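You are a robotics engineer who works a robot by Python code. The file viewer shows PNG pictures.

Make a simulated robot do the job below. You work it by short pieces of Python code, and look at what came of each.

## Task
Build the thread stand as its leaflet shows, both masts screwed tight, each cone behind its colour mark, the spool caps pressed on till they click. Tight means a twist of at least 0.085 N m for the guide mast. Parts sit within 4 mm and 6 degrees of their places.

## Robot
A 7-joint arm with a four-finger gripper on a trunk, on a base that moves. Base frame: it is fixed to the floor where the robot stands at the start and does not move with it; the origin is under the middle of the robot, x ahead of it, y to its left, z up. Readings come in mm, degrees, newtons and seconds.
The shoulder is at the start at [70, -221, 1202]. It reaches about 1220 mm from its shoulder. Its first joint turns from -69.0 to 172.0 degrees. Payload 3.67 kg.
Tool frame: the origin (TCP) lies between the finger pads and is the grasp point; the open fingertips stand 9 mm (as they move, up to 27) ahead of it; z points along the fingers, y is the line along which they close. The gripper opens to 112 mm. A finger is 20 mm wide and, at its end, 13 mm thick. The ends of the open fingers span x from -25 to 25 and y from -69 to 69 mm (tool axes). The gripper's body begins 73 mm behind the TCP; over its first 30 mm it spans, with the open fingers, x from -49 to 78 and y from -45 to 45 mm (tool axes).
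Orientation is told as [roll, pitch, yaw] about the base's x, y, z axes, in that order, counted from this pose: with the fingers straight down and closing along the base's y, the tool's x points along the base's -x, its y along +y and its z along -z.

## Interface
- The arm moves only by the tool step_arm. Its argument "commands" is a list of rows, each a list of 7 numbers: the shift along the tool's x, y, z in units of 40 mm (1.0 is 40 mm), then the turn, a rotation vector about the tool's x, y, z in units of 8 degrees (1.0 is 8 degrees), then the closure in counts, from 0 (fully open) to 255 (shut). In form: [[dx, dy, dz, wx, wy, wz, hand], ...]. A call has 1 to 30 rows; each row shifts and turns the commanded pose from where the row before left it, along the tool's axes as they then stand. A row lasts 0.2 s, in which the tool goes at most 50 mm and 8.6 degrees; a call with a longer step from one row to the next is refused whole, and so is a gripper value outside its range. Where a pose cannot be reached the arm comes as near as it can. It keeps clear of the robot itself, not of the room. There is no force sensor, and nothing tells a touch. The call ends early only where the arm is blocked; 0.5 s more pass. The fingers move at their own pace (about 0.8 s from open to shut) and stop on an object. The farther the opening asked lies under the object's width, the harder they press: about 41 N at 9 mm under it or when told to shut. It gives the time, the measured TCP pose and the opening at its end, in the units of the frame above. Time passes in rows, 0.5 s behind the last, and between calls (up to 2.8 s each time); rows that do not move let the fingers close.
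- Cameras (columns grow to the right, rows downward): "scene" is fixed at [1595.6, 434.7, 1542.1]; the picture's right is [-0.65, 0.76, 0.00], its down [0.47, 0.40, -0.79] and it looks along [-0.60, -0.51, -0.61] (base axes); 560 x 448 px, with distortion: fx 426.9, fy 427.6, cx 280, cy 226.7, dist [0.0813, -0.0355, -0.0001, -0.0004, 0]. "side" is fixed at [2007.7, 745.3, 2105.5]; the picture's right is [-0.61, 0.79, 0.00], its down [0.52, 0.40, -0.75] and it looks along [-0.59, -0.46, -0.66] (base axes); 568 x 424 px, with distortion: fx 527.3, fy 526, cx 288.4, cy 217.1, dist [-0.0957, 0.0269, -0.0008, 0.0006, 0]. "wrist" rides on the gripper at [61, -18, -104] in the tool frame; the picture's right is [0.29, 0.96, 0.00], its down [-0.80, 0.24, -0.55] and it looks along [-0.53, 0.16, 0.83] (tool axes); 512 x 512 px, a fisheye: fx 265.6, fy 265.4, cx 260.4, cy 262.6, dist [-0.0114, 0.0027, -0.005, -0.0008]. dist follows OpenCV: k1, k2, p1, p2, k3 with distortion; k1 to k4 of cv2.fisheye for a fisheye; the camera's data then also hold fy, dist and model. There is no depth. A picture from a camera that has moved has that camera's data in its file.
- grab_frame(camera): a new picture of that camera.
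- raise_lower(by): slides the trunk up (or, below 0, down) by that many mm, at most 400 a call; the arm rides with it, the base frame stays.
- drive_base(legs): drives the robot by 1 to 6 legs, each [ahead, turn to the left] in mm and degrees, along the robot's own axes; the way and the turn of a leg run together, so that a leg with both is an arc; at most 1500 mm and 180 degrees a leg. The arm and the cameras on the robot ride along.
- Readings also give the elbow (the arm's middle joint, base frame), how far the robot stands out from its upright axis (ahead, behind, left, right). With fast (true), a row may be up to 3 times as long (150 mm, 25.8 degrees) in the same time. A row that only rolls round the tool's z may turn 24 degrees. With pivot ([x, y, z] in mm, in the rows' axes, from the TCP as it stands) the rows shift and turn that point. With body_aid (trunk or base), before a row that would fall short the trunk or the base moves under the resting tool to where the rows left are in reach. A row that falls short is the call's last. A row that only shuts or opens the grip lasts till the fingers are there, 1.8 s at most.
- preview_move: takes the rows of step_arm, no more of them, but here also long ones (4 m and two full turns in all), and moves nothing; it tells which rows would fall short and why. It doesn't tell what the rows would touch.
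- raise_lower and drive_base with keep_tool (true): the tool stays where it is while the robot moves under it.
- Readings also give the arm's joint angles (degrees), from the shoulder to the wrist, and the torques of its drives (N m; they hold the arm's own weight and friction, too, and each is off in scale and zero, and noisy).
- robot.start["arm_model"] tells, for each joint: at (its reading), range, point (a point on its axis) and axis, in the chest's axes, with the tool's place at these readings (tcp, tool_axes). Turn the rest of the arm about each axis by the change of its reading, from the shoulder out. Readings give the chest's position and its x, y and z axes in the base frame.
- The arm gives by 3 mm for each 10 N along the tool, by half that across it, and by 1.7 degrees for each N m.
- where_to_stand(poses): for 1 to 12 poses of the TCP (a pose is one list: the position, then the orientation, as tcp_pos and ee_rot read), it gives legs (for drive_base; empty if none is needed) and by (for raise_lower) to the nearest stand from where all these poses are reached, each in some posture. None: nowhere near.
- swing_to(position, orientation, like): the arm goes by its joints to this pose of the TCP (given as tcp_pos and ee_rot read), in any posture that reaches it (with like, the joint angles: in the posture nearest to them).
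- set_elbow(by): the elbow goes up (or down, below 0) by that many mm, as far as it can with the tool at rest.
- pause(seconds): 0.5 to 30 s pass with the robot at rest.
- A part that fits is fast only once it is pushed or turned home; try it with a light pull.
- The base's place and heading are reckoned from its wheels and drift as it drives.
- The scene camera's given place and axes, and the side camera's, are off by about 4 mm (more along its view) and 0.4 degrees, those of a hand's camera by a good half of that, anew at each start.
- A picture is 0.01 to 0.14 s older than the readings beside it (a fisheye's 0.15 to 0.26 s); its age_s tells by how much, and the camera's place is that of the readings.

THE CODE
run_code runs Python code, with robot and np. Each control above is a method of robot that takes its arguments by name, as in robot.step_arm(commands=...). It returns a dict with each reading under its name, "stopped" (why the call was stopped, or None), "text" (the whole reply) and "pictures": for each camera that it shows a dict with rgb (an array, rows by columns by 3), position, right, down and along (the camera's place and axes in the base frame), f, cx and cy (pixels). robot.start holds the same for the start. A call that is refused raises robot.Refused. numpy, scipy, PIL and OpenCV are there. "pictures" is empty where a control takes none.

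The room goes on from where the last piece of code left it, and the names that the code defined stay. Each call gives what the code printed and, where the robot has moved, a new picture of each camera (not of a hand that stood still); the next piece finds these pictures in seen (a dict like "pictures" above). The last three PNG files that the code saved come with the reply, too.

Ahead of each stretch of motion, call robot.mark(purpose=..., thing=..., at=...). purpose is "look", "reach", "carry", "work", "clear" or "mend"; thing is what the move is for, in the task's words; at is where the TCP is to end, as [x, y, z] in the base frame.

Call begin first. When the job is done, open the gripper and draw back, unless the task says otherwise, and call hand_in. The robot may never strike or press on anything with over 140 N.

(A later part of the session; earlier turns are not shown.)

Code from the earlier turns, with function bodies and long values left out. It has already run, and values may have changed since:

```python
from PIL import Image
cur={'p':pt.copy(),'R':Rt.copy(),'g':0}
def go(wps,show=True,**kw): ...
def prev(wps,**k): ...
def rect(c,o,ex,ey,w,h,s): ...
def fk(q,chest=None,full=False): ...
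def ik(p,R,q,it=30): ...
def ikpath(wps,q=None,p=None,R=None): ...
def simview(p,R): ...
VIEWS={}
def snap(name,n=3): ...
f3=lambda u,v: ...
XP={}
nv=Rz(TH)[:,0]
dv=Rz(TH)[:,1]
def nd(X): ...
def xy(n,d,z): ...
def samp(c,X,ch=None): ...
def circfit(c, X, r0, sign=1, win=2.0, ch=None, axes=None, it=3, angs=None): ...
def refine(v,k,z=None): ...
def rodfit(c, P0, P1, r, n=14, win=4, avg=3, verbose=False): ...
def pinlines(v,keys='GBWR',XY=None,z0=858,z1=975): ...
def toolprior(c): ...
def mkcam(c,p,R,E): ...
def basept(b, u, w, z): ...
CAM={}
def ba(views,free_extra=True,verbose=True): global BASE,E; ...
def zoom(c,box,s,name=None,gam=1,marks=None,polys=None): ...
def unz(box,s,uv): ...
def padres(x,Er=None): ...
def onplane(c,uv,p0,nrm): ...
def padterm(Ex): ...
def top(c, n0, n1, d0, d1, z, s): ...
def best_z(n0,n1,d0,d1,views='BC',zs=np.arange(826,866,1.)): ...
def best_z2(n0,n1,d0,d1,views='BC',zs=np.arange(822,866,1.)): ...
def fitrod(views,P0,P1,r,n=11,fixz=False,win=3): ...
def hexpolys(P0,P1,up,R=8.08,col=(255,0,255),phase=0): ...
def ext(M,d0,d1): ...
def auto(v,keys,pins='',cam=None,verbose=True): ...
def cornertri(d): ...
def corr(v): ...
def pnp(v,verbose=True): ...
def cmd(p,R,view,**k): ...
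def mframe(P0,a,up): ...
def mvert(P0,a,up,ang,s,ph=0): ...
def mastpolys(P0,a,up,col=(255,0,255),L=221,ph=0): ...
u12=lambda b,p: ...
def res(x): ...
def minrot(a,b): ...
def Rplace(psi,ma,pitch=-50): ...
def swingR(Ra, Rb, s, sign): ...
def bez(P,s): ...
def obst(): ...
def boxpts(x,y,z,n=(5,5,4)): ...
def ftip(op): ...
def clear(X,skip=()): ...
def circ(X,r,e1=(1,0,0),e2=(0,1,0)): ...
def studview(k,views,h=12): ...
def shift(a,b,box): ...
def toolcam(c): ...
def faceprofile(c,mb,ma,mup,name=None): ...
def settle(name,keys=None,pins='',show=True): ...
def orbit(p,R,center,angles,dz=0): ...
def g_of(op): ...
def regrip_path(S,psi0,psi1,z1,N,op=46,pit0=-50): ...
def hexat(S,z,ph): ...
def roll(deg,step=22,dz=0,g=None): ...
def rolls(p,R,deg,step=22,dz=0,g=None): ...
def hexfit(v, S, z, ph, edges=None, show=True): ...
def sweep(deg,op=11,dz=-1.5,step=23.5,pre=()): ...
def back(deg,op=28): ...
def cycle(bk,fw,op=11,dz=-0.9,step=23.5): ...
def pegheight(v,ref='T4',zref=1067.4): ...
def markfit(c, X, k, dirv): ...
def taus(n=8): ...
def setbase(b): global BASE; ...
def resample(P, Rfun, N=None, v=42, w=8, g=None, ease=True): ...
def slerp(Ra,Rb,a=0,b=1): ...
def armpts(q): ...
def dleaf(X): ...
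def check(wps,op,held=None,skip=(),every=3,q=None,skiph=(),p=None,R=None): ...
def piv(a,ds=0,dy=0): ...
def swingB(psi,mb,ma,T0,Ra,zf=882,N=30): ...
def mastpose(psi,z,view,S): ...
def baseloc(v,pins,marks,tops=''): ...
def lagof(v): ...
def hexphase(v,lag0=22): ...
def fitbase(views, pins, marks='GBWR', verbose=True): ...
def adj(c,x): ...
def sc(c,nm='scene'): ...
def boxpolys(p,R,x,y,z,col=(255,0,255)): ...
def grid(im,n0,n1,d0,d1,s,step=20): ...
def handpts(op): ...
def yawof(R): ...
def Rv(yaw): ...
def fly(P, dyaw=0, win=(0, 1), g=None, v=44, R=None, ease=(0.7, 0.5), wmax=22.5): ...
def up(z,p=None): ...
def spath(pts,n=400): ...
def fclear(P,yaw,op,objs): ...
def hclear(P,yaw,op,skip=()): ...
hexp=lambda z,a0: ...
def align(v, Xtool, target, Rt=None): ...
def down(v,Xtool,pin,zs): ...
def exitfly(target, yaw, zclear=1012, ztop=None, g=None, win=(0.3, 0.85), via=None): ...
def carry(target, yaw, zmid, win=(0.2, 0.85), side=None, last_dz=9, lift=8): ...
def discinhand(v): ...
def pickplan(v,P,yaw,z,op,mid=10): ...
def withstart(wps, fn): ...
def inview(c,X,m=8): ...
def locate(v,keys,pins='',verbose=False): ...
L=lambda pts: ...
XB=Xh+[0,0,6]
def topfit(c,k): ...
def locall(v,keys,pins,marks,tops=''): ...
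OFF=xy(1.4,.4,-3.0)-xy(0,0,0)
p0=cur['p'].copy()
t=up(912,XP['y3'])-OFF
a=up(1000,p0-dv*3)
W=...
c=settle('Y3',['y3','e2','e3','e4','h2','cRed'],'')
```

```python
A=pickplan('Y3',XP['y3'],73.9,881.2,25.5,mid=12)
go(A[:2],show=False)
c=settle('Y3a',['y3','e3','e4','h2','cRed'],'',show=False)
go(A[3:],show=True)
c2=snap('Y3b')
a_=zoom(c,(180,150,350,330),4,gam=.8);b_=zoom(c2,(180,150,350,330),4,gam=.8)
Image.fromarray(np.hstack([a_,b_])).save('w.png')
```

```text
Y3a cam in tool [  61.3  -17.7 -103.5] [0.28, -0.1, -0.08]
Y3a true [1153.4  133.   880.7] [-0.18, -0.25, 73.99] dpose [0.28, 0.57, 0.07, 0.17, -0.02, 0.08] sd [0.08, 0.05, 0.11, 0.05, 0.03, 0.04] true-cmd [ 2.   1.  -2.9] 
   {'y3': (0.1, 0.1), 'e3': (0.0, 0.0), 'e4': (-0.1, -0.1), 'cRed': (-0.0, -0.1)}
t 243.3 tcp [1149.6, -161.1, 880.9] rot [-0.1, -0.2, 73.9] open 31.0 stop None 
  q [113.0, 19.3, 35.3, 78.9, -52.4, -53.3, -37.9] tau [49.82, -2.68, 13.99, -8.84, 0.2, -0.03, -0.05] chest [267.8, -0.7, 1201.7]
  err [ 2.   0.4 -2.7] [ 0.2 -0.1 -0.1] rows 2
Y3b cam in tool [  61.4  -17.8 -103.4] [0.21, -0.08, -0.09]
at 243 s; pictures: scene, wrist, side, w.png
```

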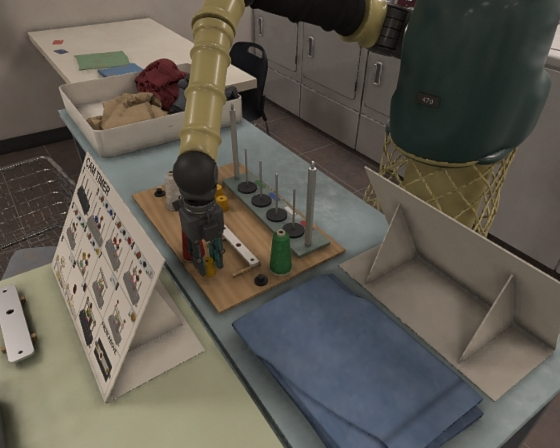

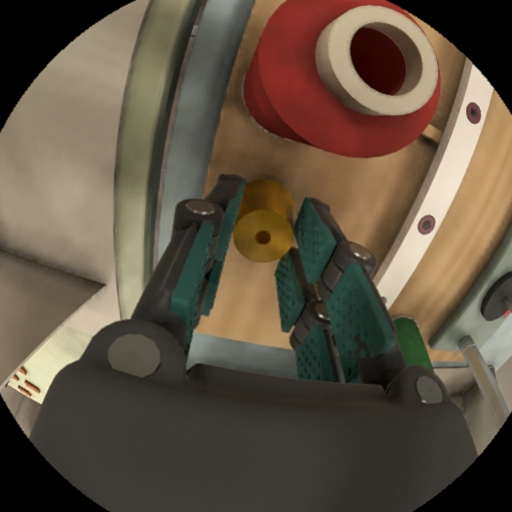

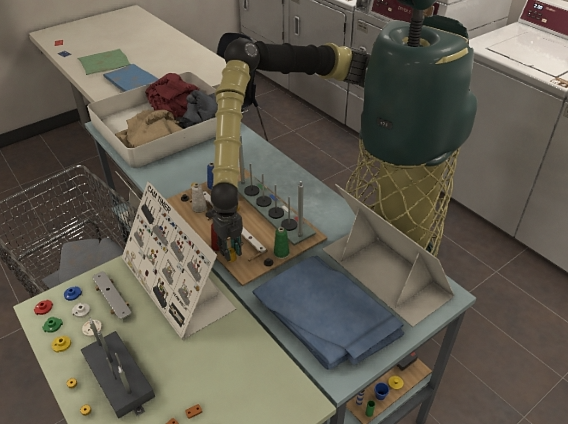

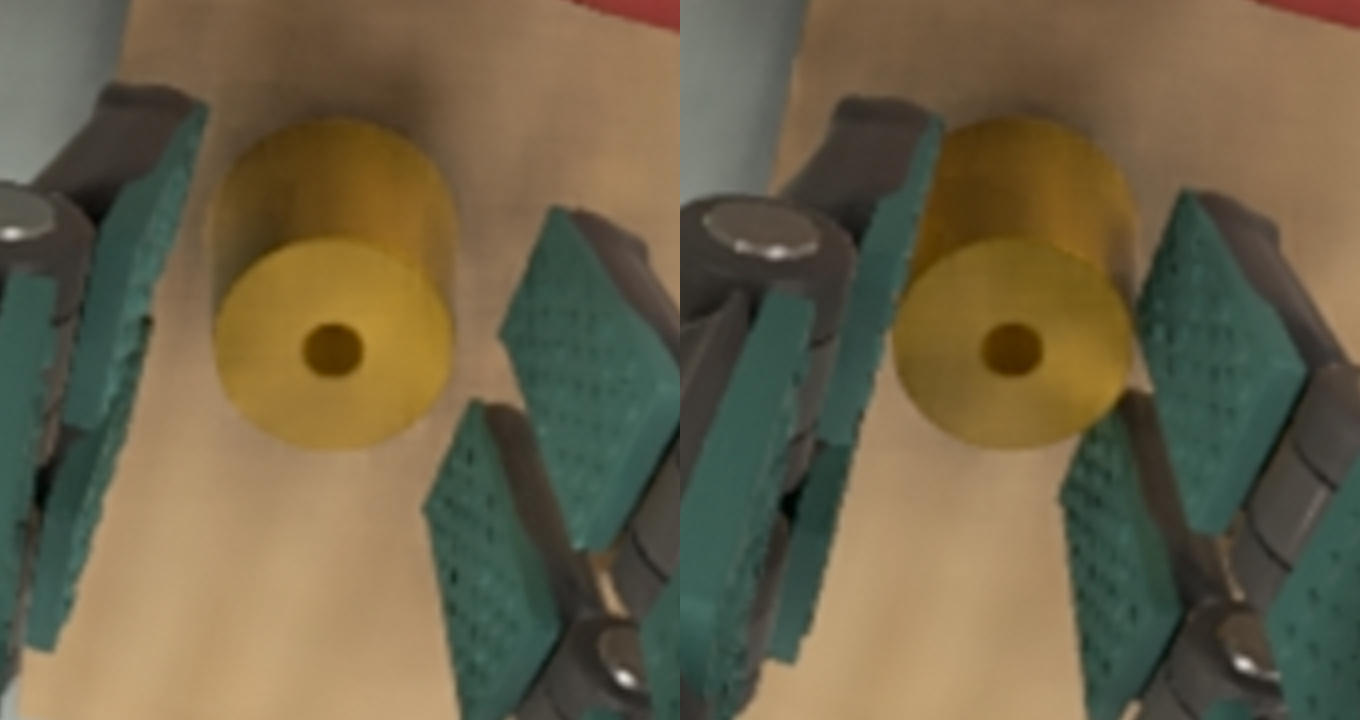

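```python
XY0=CAM['Y3a']['TR'].T@(XP['y3']-CAM['Y3a']['Tp']);print(XY0)
def holdpts(X): 
    a=np.linspace(0,2*np.pi,24);return np.vstack([np.c_[X[0]+r*np.cos(a),X[1]+r*np.sin(a),np.full(24,X[2]+z)] for r,z in((14.7,0),(19.4,34.5))])
OFF=xy(.6,.2,-4.4)-xy(0,0,0)
T=up(984.5,XP['pR'])-Rv(74)@(XY0+[0,0,34.5])
W=carry(T,74,1052,last_dz=7,side=nv*40-dv*8)
check(W,31,holdpts(XY0),every=2)
robot.mark(purpose='carry',thing='cone holder',at=[float(x) for x in up(910,XP['pR'])])
go(W)
settle('Y3c',show=False)
c=locall('Y3c',['e2','e3','e4','h2'],'W','BW','W')
zoom(c,(0,0,512,512),2,'w.png',gam=.8,polys=[(np.array([XP['b'+k],XP['p'+k]]),(255,0,255)) for k in 'GBW'])
def yfit(v,X0):
    tc=toolcam(VIEWS[v]);Xh,rh,e=circfit(tc,X0,3.6,1,1.2)
    Xo,ro,eo=circfit(tc,X0,14.7,0,1.5,(1,0,-1),angs=np.r_[130:231:5]);Xo2,ro2,eo2=circfit(tc,X0,14.7,0,1.2,None,angs=np.r_[-40:41:5,130:231:5])
    Xf,rf,ef=circfit(tc,X0+[0,0,34.5],19.4,-1,2,(1,0,-1),angs=np.r_[-50:71:5])
    print(v,'hole',Xh,round(rh,2),'| rim',Xo2,round(ro2,2),round(eo2,2),'| foot',Xf,round(rf,2),round(ef,2),'foot +x edge',round(Xf[0]+rf,2));return Xh,Xf,rf
for v in('Y3a','Y3b','Y3c'): yfit(v,XY0)
tc=toolcam(VIEWS['Y3c']);zoom(tc,(215,160,315,280),8,'w2.png',gam=.8,polys=[(circ(XY0,3.6),(255,0,255)),(circ(XY0,14.7),(255,0,255)),(circ(XY0+[0,0,34.5],19.4),(0,255,255))])
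```

```text
[ 2.5 -0.1 14.4]
0 [1151.  132.  892.] [-0.  0. 74.] step 8 0.0 q [114.  19.  35.  79. -52. -54. -38.] hand (25, 'cRed') held (30, 'cRed') arm (72, 'cRed') elbow z 1376.0
2 [1148.  132.  965.] [-0.  0. 74.] step 43 0.0 q [119.  20.  37.  81. -50. -59. -38.] hand (27, 'cRed') held (31, 'cRed') arm (141, 'cRed') elbow z 1416.0
4 [1099.  131. 1031.] [-0.  0. 74.] step 43 0.0 q [127.  22.  37.  89. -50. -60. -35.] hand (67, 'cRed') held (60, 'cRed') arm (168, 'mastB') elbow z 1471.0
6 [1015.  131. 1049.] [-0.  0. 74.] step 43 0.0 q [133.  24.  36. 102. -51. -57. -27.] hand (69, 'mastB') held (70, 'cGreen') arm (121, 'mastB') elbow z 1514.0
8 [ 930.  133. 1047.] [-0.  0. 74.] step 43 0.0 q [139.  23.  35. 113. -52. -52. -19.] hand (25, 'mastB') held (18, 'pinR') arm (90, 'mastB') elbow z 1546.0
10 [ 908.  135. 1038.] [-0.  0. 74.] step 7 0.0 q [139.  23.  35. 116. -53. -50. -17.] hand (26, 'mastB') held (18, 'pinR') arm (79, 'mastB') elbow z 1551.0
min joint margin 28 hand (25, 'cRed') held (18, 'pinR') arm (72, 'cRed') leaflet 101.0
t 246.1 tcp [913.7, -98.5, 1034.5] rot [-0.1, -0.2, 73.9] open 31.0 stop None 
  q [139.1, 22.4, 34.3, 116.4, -53.2, -49.3, -16.8] tau [36.39, -4.55, 11.86, -7.86, -0.01, -0.05, -0.02] chest [267.5, -0.7, 1201.6]
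  err [ 0.6 -0.8 -3.3] [ 0.2 -0.1 -0.1] rows 11
Y3c cam in tool [  61.5  -16.7 -103.8] [0.09, -0.05, -0.16]
Y3c true [ 908.5  134.2 1034.8] [-0.18, -0.18, 73.97] dpose [-0.2, 0.36, 0.71, 0.0, -0.01, 0.02] sd [0.41, 0.38, 0.59, 0.09, 0.09, 0.08] true-cmd [ 0.1 -0.6 -3. ] 
   {'e3': (-0.0, -0.1), 'e4': (-0.0, 0.0), 'h2': (0.0, 0.2)}
Y3c true [ 908.8  134.3 1034.1] [-0.19, -0.18, 73.95] dpose [0.14, 0.4, 0.01, -0.0, -0.02, -0.01] sd [0.25, 0.17, 0.39, 0.07, 0.07, 0.05] true-cmd [ 0.5 -0.5 -3.7] 
   {'e3': (0.0, -0.2), 'e4': (0.0, 0.0), 'h2': (0.1, 0.3), 'mB': (-0.3, 0.0), 'mW': (-0.5, 0.2), 'pW': (-0.1, -0.0), 'LW': 0.0}
Y3a hole [ 2.5 -0.1 14.4] 3.74 | rim [ 2.4 -0.2 14.4] 14.5 0.11 | foot [ 3.1  0.1 48.9] 18.65 0.06 foot +x edge 21.76
Y3b hole [ 2.6 -0.2 14.4] 3.77 | rim [ 2.6 -0.2 14.4] 14.5 0.06 | foot [ 2.3 -0.1 48.9] 19.7 0.1 foot +x edge 21.96
Y3c hole [ 2.5 -0.2 14.4] 3.73 | rim [ 2.6 -0.2 14.4] 14.47 0.07 | foot [ 3.  -0.2 48.9] 19.13 0.04 foot +x edge 22.15
at 247 s; pictures: scene, wrist, side, w.png, w2.png
```

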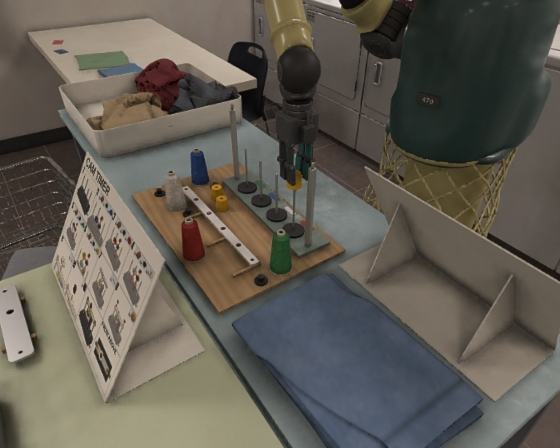

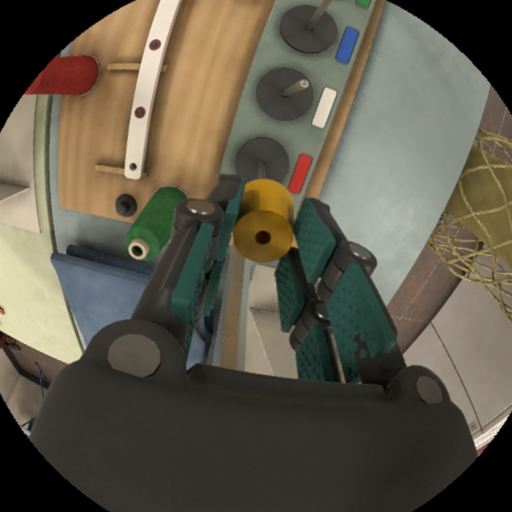

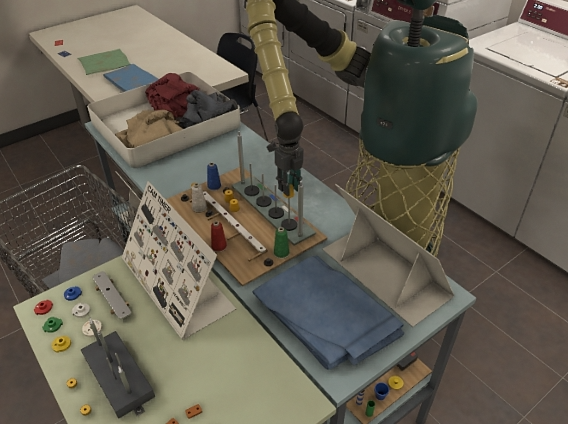

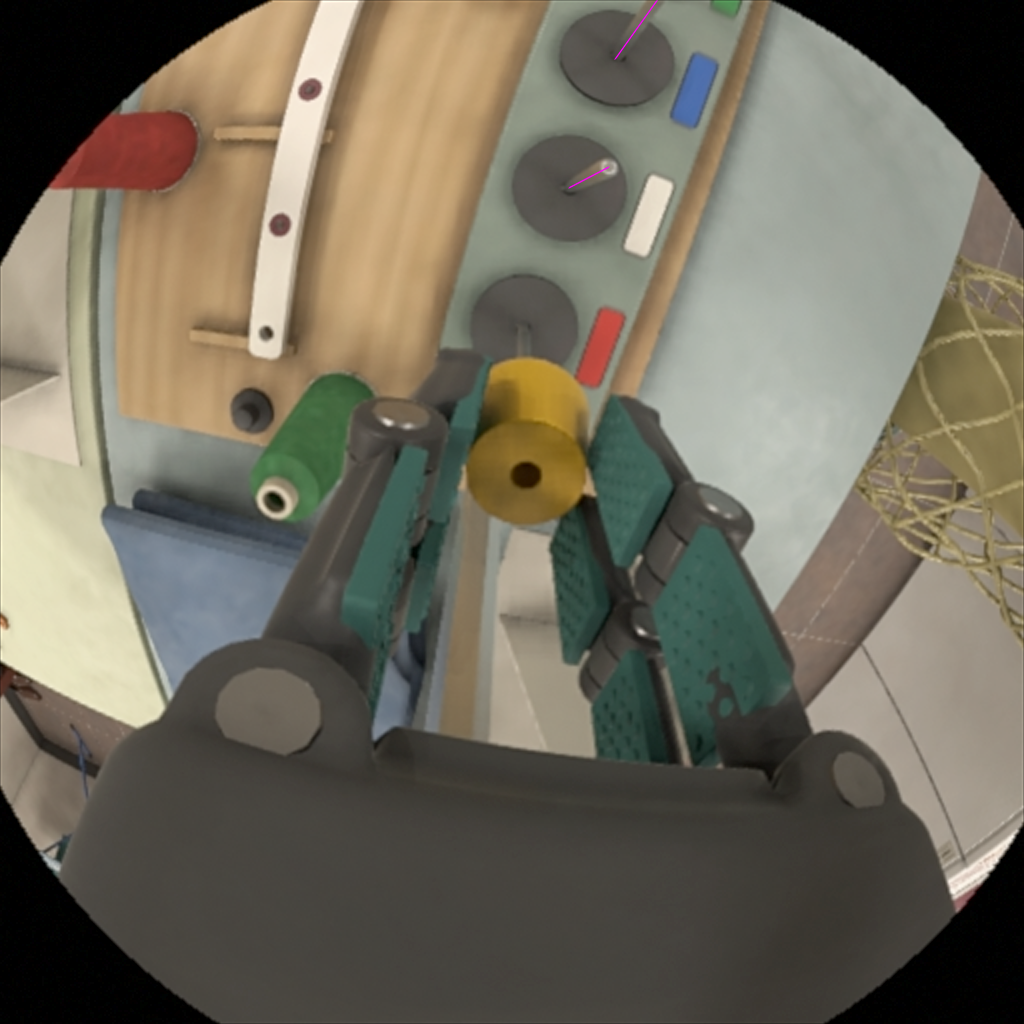

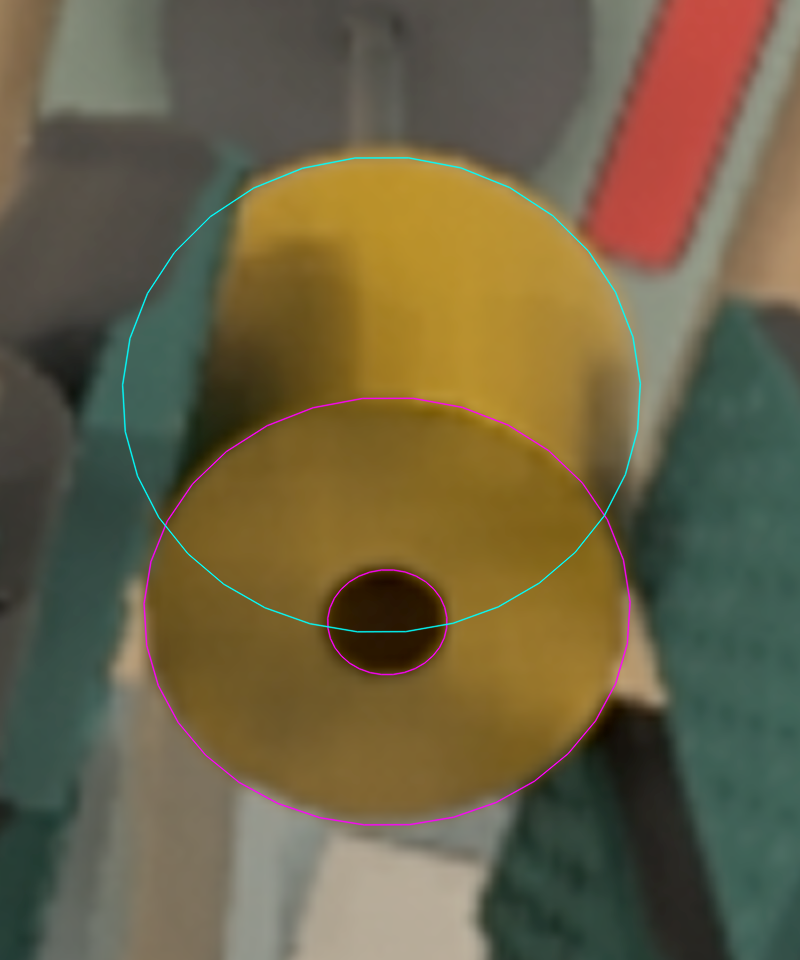

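```python
XB=np.array([2.6,-.15,48.9])
def hole(v,X): c=CAM[v];return c['Tp']+c['TR']@X
def toward(v,X,target,Rt=None,gain=.7,n=2):
    h=hole(v,X);t=np.array(target,float);t[:2]=h[:2]+gain*(t[:2]-h[:2]);w=align(v,X,t,Rt);w['n']=n;return w
print(nd(hole('Y3c',XB)))
go([toward('Y3c',XB,up(978.5,XP['pR']))])
settle('Y3d',show=False)
c=locall('Y3d',['e2','e3','e4','h2'],'W','BW','W')
print('hole',nd(hole('Y3d',XB)),'pin',nd(XP['pR']))
```

```text
[909.  131.9 985.1]
t 247.3 tcp [914.5, -97.4, 1027.2] rot [0.1, 0.2, 73.8] open 31.0 stop None 
  q [138.4, 22.0, 34.1, 116.1, -53.2, -49.1, -16.8] tau [38.29, -4.32, 12.13, -7.79, 0.12, -0.2, 0.03] chest [268.0, -0.7, 1201.6]
  err [ 1.2 -0.3 -3.9] [ 0.  -0.1 -0.2] rows 2
Y3d cam in tool [  60.8  -18.1 -103.6] [0.02, 0.03, -0.21]
Y3d true [ 908.9  135.3 1027.9] [0.06, 0.22, 73.92] dpose [-0.54, 0.08, 0.53, -0.02, 0.01, 0.03] sd [0.41, 0.38, 0.56, 0.09, 0.09, 0.08] true-cmd [ 0.4 -0.2 -3.2] 
   {'e3': (-0.0, -0.1), 'e4': (-0.0, 0.0), 'h2': (0.1, 0.1)}
Y3d true [ 909.2  135.2 1027.3] [0.07, 0.19, 73.92] dpose [-0.21, -0.06, -0.1, 0.01, 0.01, 0.03] sd [0.24, 0.16, 0.38, 0.06, 0.07, 0.05] true-cmd [ 0.8 -0.3 -3.8] 
   {'e3': (0.0, -0.2), 'e4': (0.0, 0.1), 'h2': (0.2, 0.3), 'mB': (-0.3, 0.0), 'mW': (-0.4, 0.1), 'pW': (-0.1, -0.1), 'LW': -0.0}
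hole [909.2 132.4 978.4] pin [908.9 132.5 976.4]
at 248 s; pictures: scene, wrist, side
```

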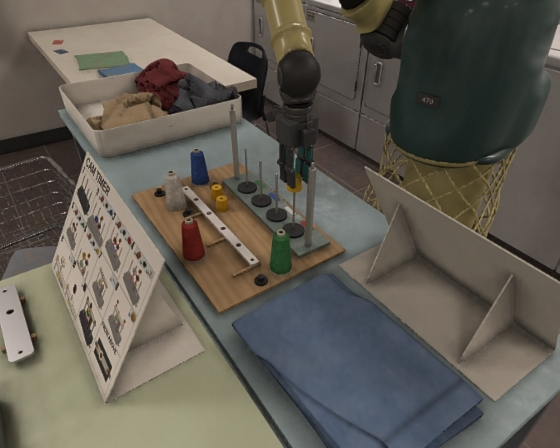

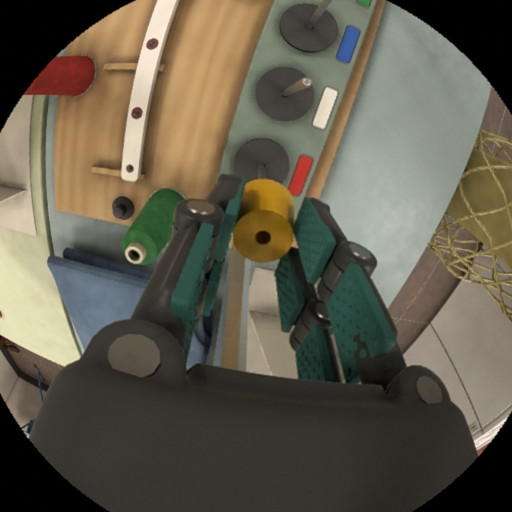

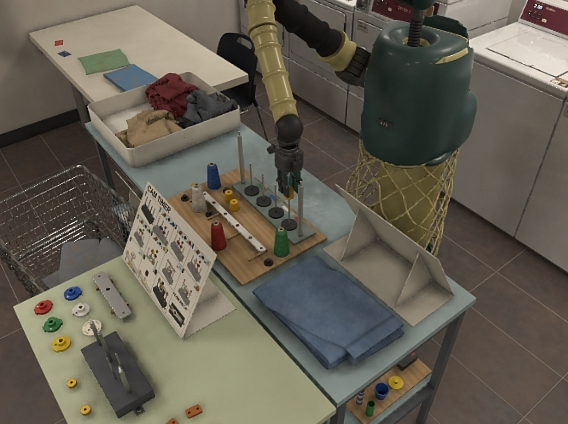

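```python
W=down('Y3d',XB,XP['pR'],[976.5,973.5,969.5,964])
go(W)
c=snap('Y3e');yfit('Y3e',XY0)
```

```text
t 249.1 tcp [913.0, -98.9, 1013.7] rot [0.1, 0.1, 73.8] open 31.0 stop None 
  q [137.3, 21.9, 33.9, 116.4, -54.6, -48.1, -15.7] tau [36.86, -3.25, 12.95, -7.37, 0.12, -0.04, -0.05] chest [267.8, -0.9, 1201.0]
  err [ 0.1 -1.8 -3. ] [-0.1  0.  -0.2] rows 4
Y3e cam in tool [  59.4  -18.3 -102.8] [0.13, 0.04, -0.05]
Y3e hole [ 2.6 -0.2 14.4] 3.74 | rim [ 2.7 -0.2 14.4] 14.54 0.07 | foot [ 2.9 -0.2 48.9] 19.09 0.03 foot +x edge 21.97
at 249 s; pictures: scene, wrist, side
```

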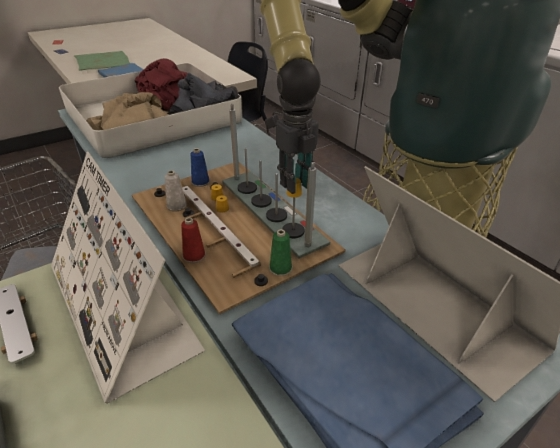

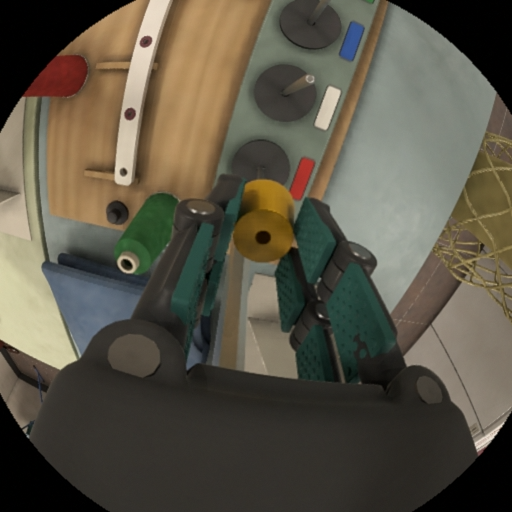

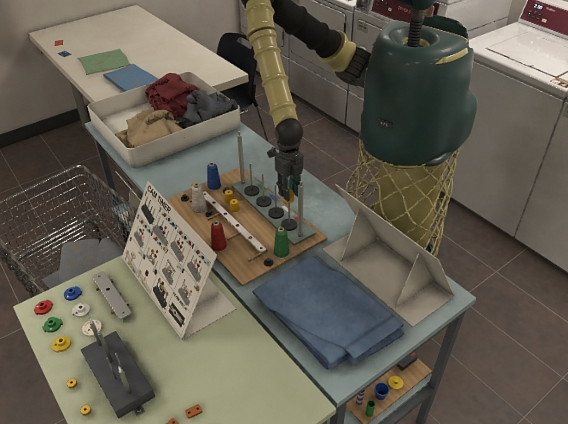

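```python
W=down('Y3d',XB,XP['pR']-dv*.2,[950,925,898,872,861])
go(W)
c=snap('Y3f');yfit('Y3f',XY0)
robot.mark(purpose='clear',thing='cone holder',at=[float(x) for x in up(1000)])
go([dict(g=g_of(44)),dict(n=1)],show=False)
c2=snap('Y3g')
Image.fromarray(np.hstack([zoom(c,(180,130,350,400),3.5,gam=.8),zoom(c2,(180,130,350,400),3.5,gam=.8)])).save('w.png')
OFF=xy(1.4,0,-3.0)-xy(0,0,0)
p0=cur['p'].copy();t=up(906,XP['y2'])-OFF
a=up(1000,p0-dv*4)
W=[dict(p=p0+(a-p0)*u,n=1) for u in(.25,.62,1)]+fly([a,up(1045,a),xy(1010,80,1025),up(990,t),t],88-74,(.3,.8),ease=(.8,.4),v=42,wmax=8.3)
check(W,44,every=1,skip=())
```

```text
t 250.5 tcp [913.8, -99.4, 909.7] rot [-0.1, -0.2, 73.9] open 30.6 stop None 
  q [130.0, 17.2, 28.8, 116.1, -61.3, -37.5, -11.0] tau [40.19, -1.76, 11.38, -5.15, 0.15, 0.02, -0.13] chest [267.9, -0.7, 1201.8]
  err [ 0.9 -2.1 -4. ] [ 0.2 -0.3 -0.1] rows 5
Y3f cam in tool [  59.8  -17.2 -102.9] [0.21, 0.01, -0.1]
Y3f hole [ 1.5 -0.  14.4] 3.95 | rim [ 1.5 -0.2 14.4] 14.47 0.08 | foot [ 1.6 -0.2 48.9] 19.23 0.04 foot +x edge 20.86
Y3g cam in tool [  59.8  -17.3 -102.9] [0.19, 0.02, -0.11]
0 [908. 134. 935.] [ 0.  0. 74.] step 22 0.0 q [132.  18.  30. 116. -59. -40. -13.] hand (4, 'mastB') held (999, '') arm (2, 'mastB') elbow z 1511.0
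1 [908. 133. 967.] [ 0.  0. 74.] step 32 0.0 q [134.  20.  32. 117. -57. -43. -14.] hand (6, 'mastB') held (999, '') arm (21, 'mastB') elbow z 1526.0
2 [ 908.  131. 1000.] [ 0.  0. 74.] step 33 0.0 q [137.  21.  33. 117. -55. -46. -16.] hand (7, 'mastB') held (999, '') arm (47, 'mastB') elbow z 1539.0
3 [ 925.  119. 1022.] [ 0.  0. 74.] step 30 0.0 q [138.  23.  33. 115. -54. -49. -19.] hand (16, 'pinR') held (999, '') arm (73, 'mastB') elbow z 1541.0
4 [ 952.   88. 1022.] [ 0.  0. 74.] step 41 0.0 q [138.  26.  31. 113. -55. -51. -23.] hand (22, 'pinW') held (999, '') arm (97, 'mastB') elbow z 1531.0
5 [ 973.   53. 1014.] [ 0.  0. 76.] step 41 2.5 q [137.  30.  30. 112. -56. -52. -28.] hand (31, 'pinW') held (999, '') arm (123, 'mastB') elbow z 1518.0
6 [ 987.   17. 1001.] [ 0.  0. 80.] step 41 3.9 q [136.  33.  28. 112. -59. -52. -34.] hand (44, 'pinW') held (999, '') arm (151, 'mastB') elbow z 1502.0
7 [996. -19. 983.] [ 0.  0. 84.] step 41 3.9 q [136.  36.  26. 111. -61. -52. -40.] hand (52, 'pinB') held (999, '') arm (129, 'mastA') elbow z 1486.0
8 [1001.  -52.  959.] [ 0.  0. 88.] step 41 3.7 q [135.  39.  25. 111. -64. -51. -45.] hand (47, 'pinB') held (999, '') arm (99, 'mastA') elbow z 1469.0
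9 [1002.  -75.  925.] [ 0.  0. 88.] step 41 0.0 q [133.  41.  23. 111. -67. -49. -45.] hand (55, 'pinB') held (999, '') arm (77, 'mastA') elbow z 1452.0
10 [1002.  -77.  909.] [ 0.  0. 88.] step 16 0.0 q [132.  40.  22. 111. -68. -48. -45.] hand (55, 'pinB') held (999, '') arm (68, 'mastA') elbow z 1445.0
min joint margin 27 hand (4, 'mastB') held (999, '') arm (2, 'mastB') leaflet 100.0
at 251 s; pictures: scene, wrist, side, w.png
```

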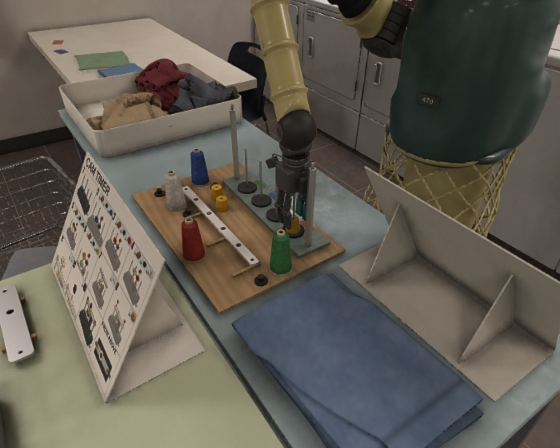

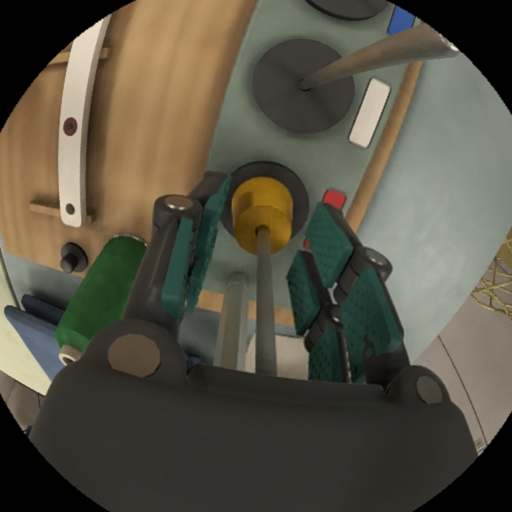

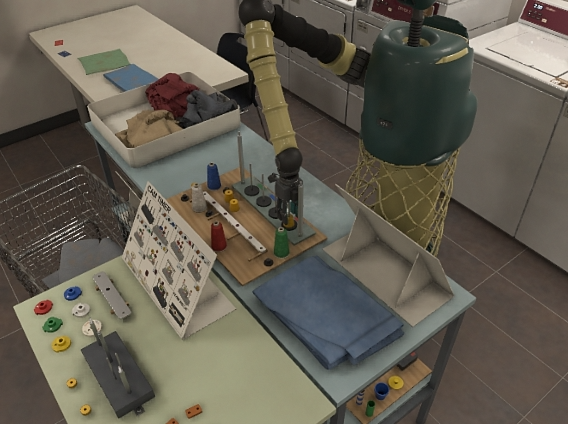

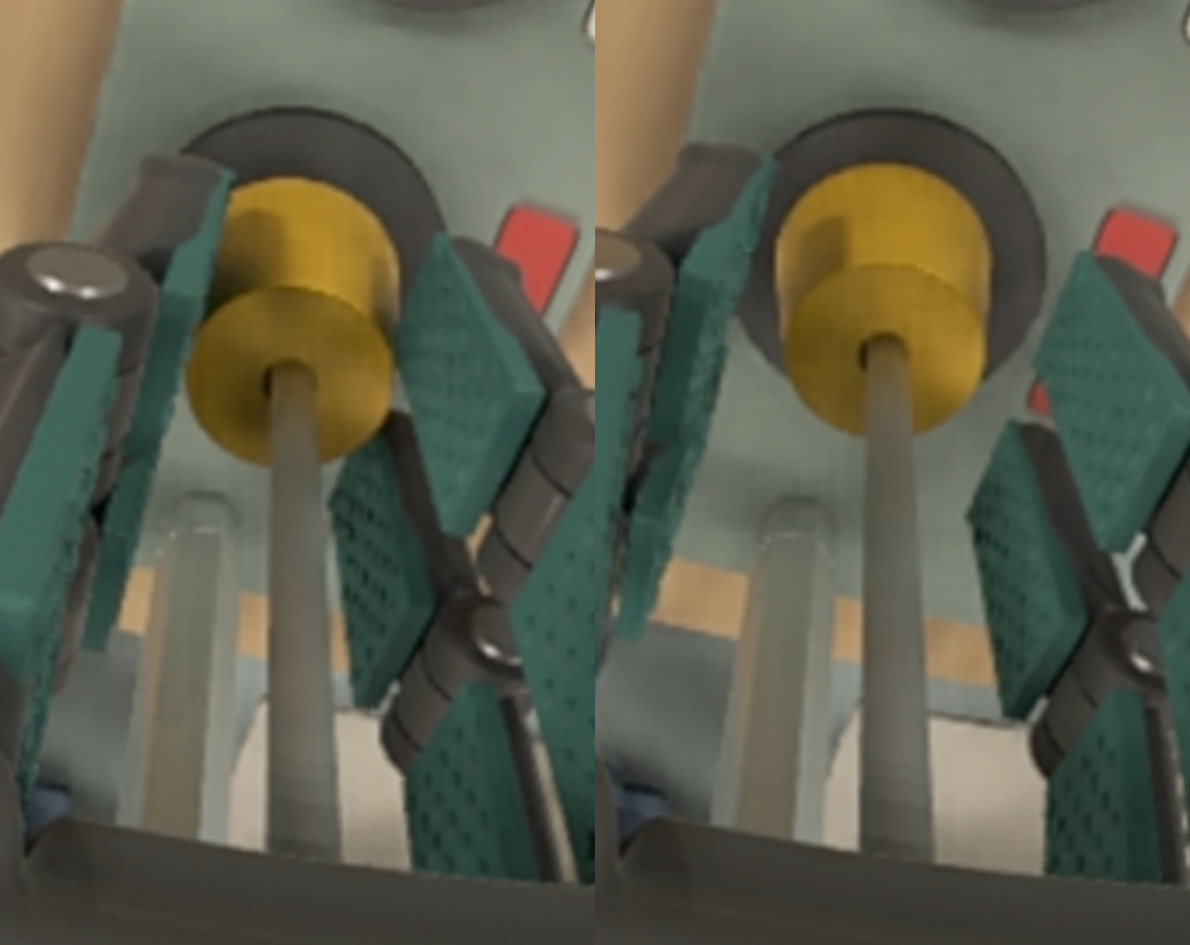

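```python
t=up(881.2,XP['y2'])-OFF;b=up(t[2]+30,t)
W=[dict(p=p0+(a-p0)*u,n=1) for u in(.25,.62,1)]+fly([a,up(1045,a),xy(1010,80,1025),up(1000,t),b],88-74,(.3,.8),ease=(.8,.7),v=42,wmax=8.3)
W+=[dict(p=up(t[2]+9,t),n=1),dict(p=t,n=1)]
check(W,44,every=0)
robot.mark(purpose='reach',thing='cone holder',at=[float(x) for x in up(881,XP['y2'])])
go(W)
c=settle('Y2',['y2','y1','e1','e2','e3','h1','y4','cBlue'],'')
print(c['TR'].T@(XP['y2']-c['Tp']))
zoom(c,(0,0,512,512),2,'w.png',gam=.8)
```

```text
min joint margin 27 hand (4, 'mastB') held (999, '') arm (2, 'mastB') leaflet 100.0
t 254.5 tcp [949.0, -328.5, 880.4] rot [0.0, -0.2, 88.1] open 43.9 stop None 
  q [129.0, 40.1, 21.5, 110.8, -69.4, -44.9, -44.1] tau [37.39, -12.78, 14.71, -5.42, 0.12, -0.1, 0.05] chest [267.8, -0.5, 1203.7]
  err [-1.5 -2.2 -3.8] [ 0.2 -0.1  0.1] rows 13
t 255.0 tcp [949.5, -329.0, 880.0] rot [0.0, -0.2, 88.1] open 43.9 stop None 
  q [129.0, 40.1, 21.5, 110.7, -69.4, -44.9, -44.2] tau [38.04, -14.83, 13.74, -4.76, 0.07, -0.08, -0.06] chest [267.7, -0.6, 1203.7]
Y2 cam in tool [  60.1  -18.9 -103. ] [0.12, 0.05, -0.1]
Y2 true [1001.6  -78.6  879.6] [-0.05, -0.15, 88.19] dpose [-0.12, 1.11, 0.13, 0.01, -0.03, 0.04] sd [0.08, 0.07, 0.17, 0.09, 0.1, 0.06] true-cmd [-0.4 -1.5 -4.6] 
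   {'y2': (0.1, 0.1), 'y1': (-0.2, 0.0), 'e1': (0.0, -0.1)}
[-1.  -2.1 13.2]
at 255 s; pictures: scene, wrist, side, w.png
```

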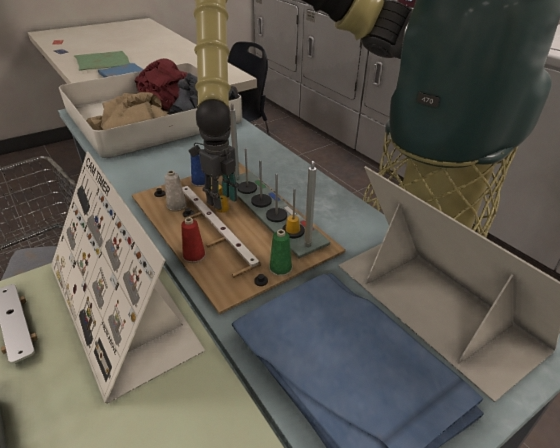

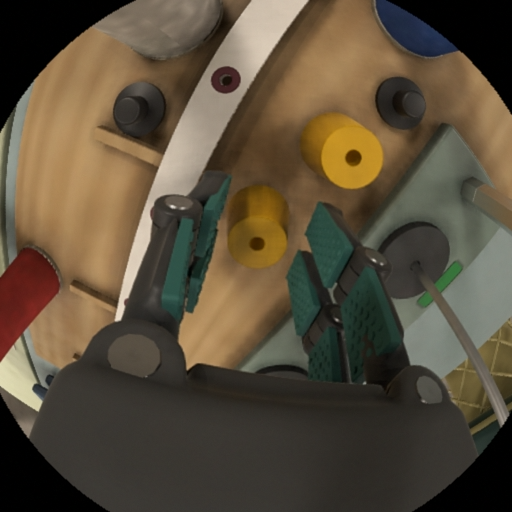

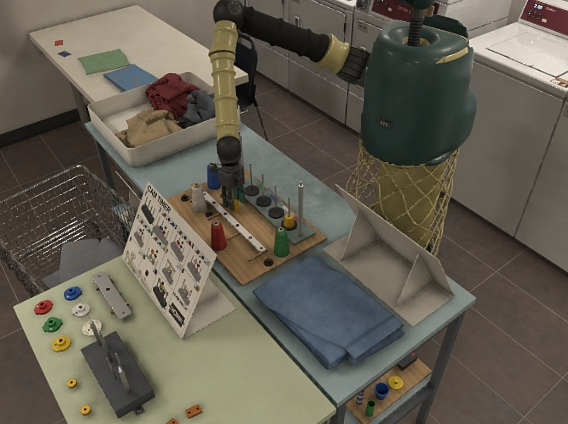

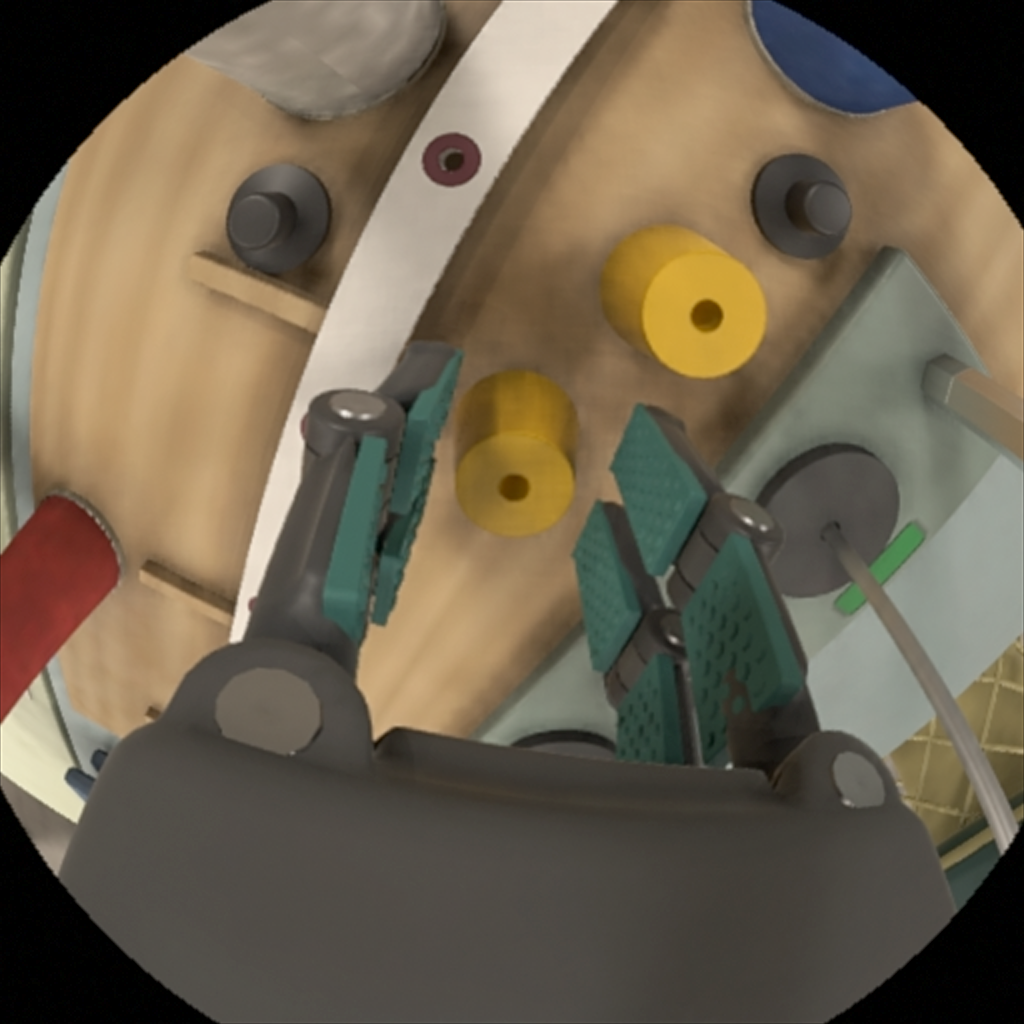

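```python
def centre(v,P,gain=.6):
    c=CAM[v];e=np.array(P)-c['Tp'];e[2]=0;return cur['p']+gain*e
A=[dict(p=centre('Y2',XP['y2']),g=g_of(25.5),n=1),dict(n=1),dict(n=1)]
XY0=np.array([0,-.1,13.3]);OFF=xy(.8,-.3,-3.6)-xy(0,0,0)
T=up(983.5,XP['pW'])-Rv(88)@(XY0+[0,0,34.5])
W=withstart(A,lambda:carry(T,88,1055,last_dz=7,side=nv*40-dv*10))
check(A[:1]+W,31,holdpts(XY0),every=2)
robot.mark(purpose='carry',thing='cone holder',at=[float(x) for x in up(910,XP['pW'])])
go(A+W)
settle('Y2c',show=False)
c=locall('Y2c',['y1','e1','e2','e3','e4','h2','h1'],'BG','GB','B')
def yinhand(v,X0):
    tc=toolcam(VIEWS[v]);X=np.array(X0,float)
    for it in range(3):
        Xh,rh,e=circfit(tc,X,3.7,1,1.6 if it==0 else 1.2)
        Xo,ro,eo=circfit(tc,Xh,14.5,0,1.2,None,angs=np.r_[-40:41:5,130:231:5])
        cp=tc['position'];X=cp+(Xh-cp)*(14.5/ro)
    Xf,rf,ef=circfit(tc,X+[0,0,34.5],19.3,-1,2,(1,0,-1),angs=np.r_[-50:71:5])
    tilt=Xf[0]+rf-19.45-X[0]
    print(v,'top',X,'rim e',round(eo,2),'foot',Xf,round(rf,2),'foot-top x',round(tilt,2));return X,np.array([X[0]+tilt,(X[1]+Xf[1])/2,X[2]+34.5])
print(yinhand('Y3c',[2.5,0,14.4]))
XT,XB=yinhand('Y2c',XY0)
print('hole',nd(hole('Y2c',XB)),'pin',nd(XP['pW']))
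zoom(c,(0,0,512,512),2,'w.png',gam=.8,polys=[(np.array([XP['b'+k],XP['p'+k]]),(255,0,255)) for k in 'GB'])
```

```text
0 [1003.  -76.  884.] [ 0.  0. 88.] step 1 0.0 q [129.  40.  22. 110. -69. -45. -44.] hand (37, 'cWhite') held (84, 'pinG') arm (54, 'mastA') elbow z 1435.0
2 [1003.  -76.  920.] [ 0.  0. 88.] step 28 0.0 q [132.  41.  22. 111. -67. -48. -45.] hand (56, 'pinB') held (84, 'pinG') arm (76, 'mastA') elbow z 1451.0
4 [999. -68. 998.] [ 0.  0. 88.] step 40 0.0 q [139.  41.  24. 112. -62. -55. -47.] hand (63, 'pinB') held (81, 'pinB') arm (103, 'mastA') elbow z 1484.0
6 [ 971.  -18. 1047.] [ 0.  0. 88.] step 39 0.0 q [142.  38.  28. 115. -59. -57. -43.] hand (54, 'pinB') held (49, 'pinB') arm (152, 'mastA') elbow z 1515.0
8 [ 922.   43. 1047.] [ 0.  0. 88.] step 39 0.0 q [142.  33.  31. 119. -58. -54. -35.] hand (40, 'pinW') held (19, 'pinW') arm (141, 'mastB') elbow z 1538.0
10 [ 906.   53. 1035.] [ 0.  0. 88.] step 7 0.0 q [142.  31.  31. 121. -59. -52. -33.] hand (31, 'pinW') held (18, 'pinW') arm (126, 'mastB') elbow z 1540.0
min joint margin 23 hand (31, 'pinW') held (18, 'pinW') arm (54, 'mastA') leaflet 181.0
t 258.0 tcp [891.5, -175.8, 1031.0] rot [0.1, -0.2, 88.1] open 30.9 stop None 
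  q [141.6, 31.6, 30.8, 121.0, -58.7, -51.5, -33.0] tau [34.57, -9.15, 13.25, -6.45, 0.13, -0.17, -0.1] chest [267.1, 0.5, 1201.5]
  err [ 1.5  0.6 -3.9] [ 0.2 -0.   0.1] rows 13
Y2c cam in tool [  61.3  -17.9 -104.4] [0.16, 0.01, -0.09]
Y2c true [ 906.1   53.1 1031.5] [-0.02, -0.13, 88.21] dpose [-0.97, 0.23, 0.51, 0.0, 0.02, 0.06] sd [0.36, 0.38, 0.42, 0.09, 0.09, 0.07] true-cmd [ 0.3  0.2 -3.4] 
   {'e2': (-0.0, -0.0), 'e3': (0.0, -0.0), 'e4': (0.0, 0.0), 'h2': (0.1, 0.2)}
Y2c true [ 906.5   52.9 1031.1] [0.01, -0.19, 88.24] dpose [-0.61, -0.06, 0.05, 0.07, 0.05, 0.09] sd [0.24, 0.15, 0.35, 0.06, 0.07, 0.04] true-cmd [ 0.7  0.1 -3.8] 
   {'e2': (0.1, -0.2), 'e3': (0.1, -0.0), 'e4': (0.0, 0.1), 'h2': (0.0, 0.3), 'mG': (-0.3, -0.0), 'mB': (-0.4, -0.0), 'pB': (-0.2, -0.1), 'LG': -0.03, 'LB': 0.02}
Y3c top [ 2.4 -0.2 14.6] rim e 0.07 foot [ 2.9 -0.1 49.1] 19.16 foot-top x 0.23
(array([ 2.4, -0.2, 14.6]), array([ 2.6, -0.2, 49.1]))
Y2c top [-0.5 -0.2 12.8] rim e 0.06 foot [-0.3 -0.2 47.3] 18.97 foot-top x -0.33
hole [906.5  53.9 983.7] pin [906.7  52.6 976.4]
at 258 s; pictures: scene, wrist, side, w.png
```

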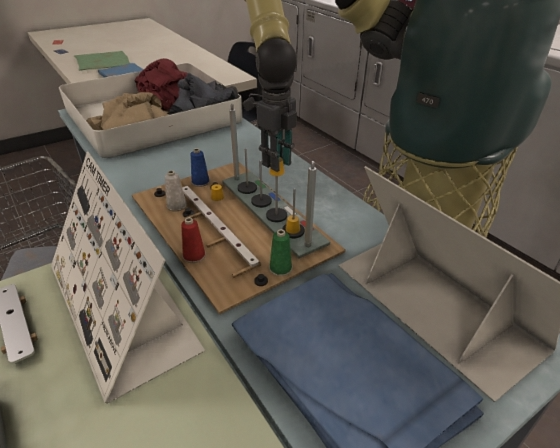

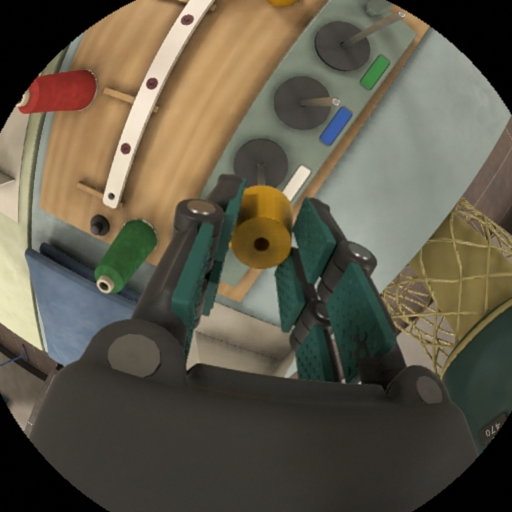

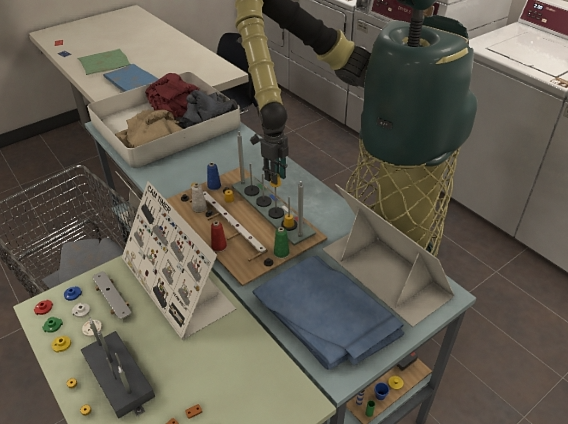

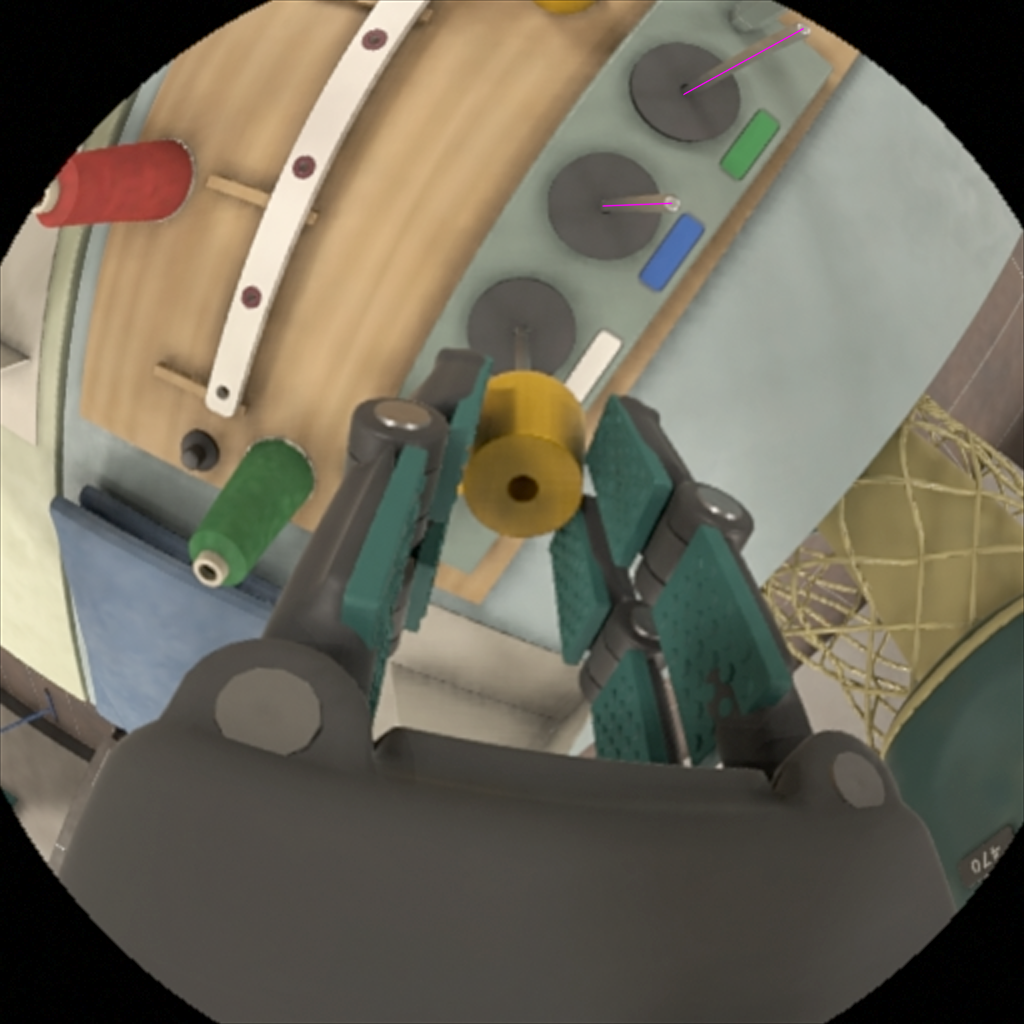

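```python
def thread(v,XB,pin,loc,zs,tol=.85,zh=978.5,ztip=None):
    # correct on the way down to just above the tip, look, and go on only if hole and pin agree
    go([toward(v,XB,up(zh,pin))],show=False);v2=v+'2';settle(v2,show=False);loc(v2)
    e=hole(v2,XB)-pin;print('hole',nd(hole(v2,XB)),'pin',nd(pin))
    if np.hypot(*e[:2])>tol: print('NOT ALIGNED');return False
    W=[toward(v2,XB,up(zs[0],pin),n=1,gain=.6)]+down(v2,XB,pin,zs[1:])
    go(W);return True
XB=np.array([-.9,-.2,47.6])
ok=thread('Y2c',XB,XP['pW'],lambda v:locall(v,['e2','e3','e4','h2'],'BG','GB','B'),[976.5,973.5,969.5,962,948,925,898,873,862])
c=snap('Y2e');yinhand('Y2e',XT)
zoom(c,(0,0,512,512),2,'w.png',gam=.8)
```

```text
Y2c2 cam in tool [  60.5  -17.8 -102.2] [0.05, 0.08, 0.05]
Y2c2 true [ 906.4   52.2 1027.1] [0.06, -0.15, 88.19] dpose [-0.25, 0.19, -0.02, -0.01, 0.02, 0.09] sd [0.34, 0.38, 0.4, 0.09, 0.09, 0.07] true-cmd [ 0.4  0.1 -2.9] 
   {'e2': (-0.0, -0.0), 'e3': (-0.0, -0.0), 'e4': (0.1, -0.0), 'h2': (0.1, 0.1)}
Y2c2 true [ 906.8   52.1 1026.4] [0.07, -0.19, 88.23] dpose [0.12, -0.02, -0.68, 0.03, 0.03, 0.13] sd [0.23, 0.14, 0.36, 0.06, 0.07, 0.04] true-cmd [ 0.8  0.  -3.5] 
   {'e2': (0.2, -0.2), 'e3': (0.0, -0.0), 'e4': (0.0, 0.1), 'h2': (0.0, 0.3), 'mG': (-0.5, -0.0), 'mB': (-0.6, -0.1), 'pB': (-0.2, -0.1), 'LG': -0.08, 'LB': 0.05}
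hole [906.7  53.1 978.8] pin [906.7  52.6 976.4]
t 261.9 tcp [890.7, -178.8, 910.1] rot [0.1, 0.3, 88.2] open 30.4 stop None 
  q [131.6, 27.0, 26.1, 120.6, -68.6, -40.5, -26.0] tau [37.96, -7.71, 12.04, -4.9, -0.14, -0.11, -0.12] chest [266.8, 0.1, 1201.7]
  err [ 0.9 -1.2 -3. ] [0.1 0.1 0.2] rows 9
Y2e cam in tool [  61.   -18.2 -104.7] [0.08, -0.08, 0.02]
Y2e top [-0.1  0.  13. ] rim e 0.08 foot [-0.3 -0.3 47.5] 18.89 foot-top x -0.78
at 262 s; pictures: scene, wrist, side, w.png
```

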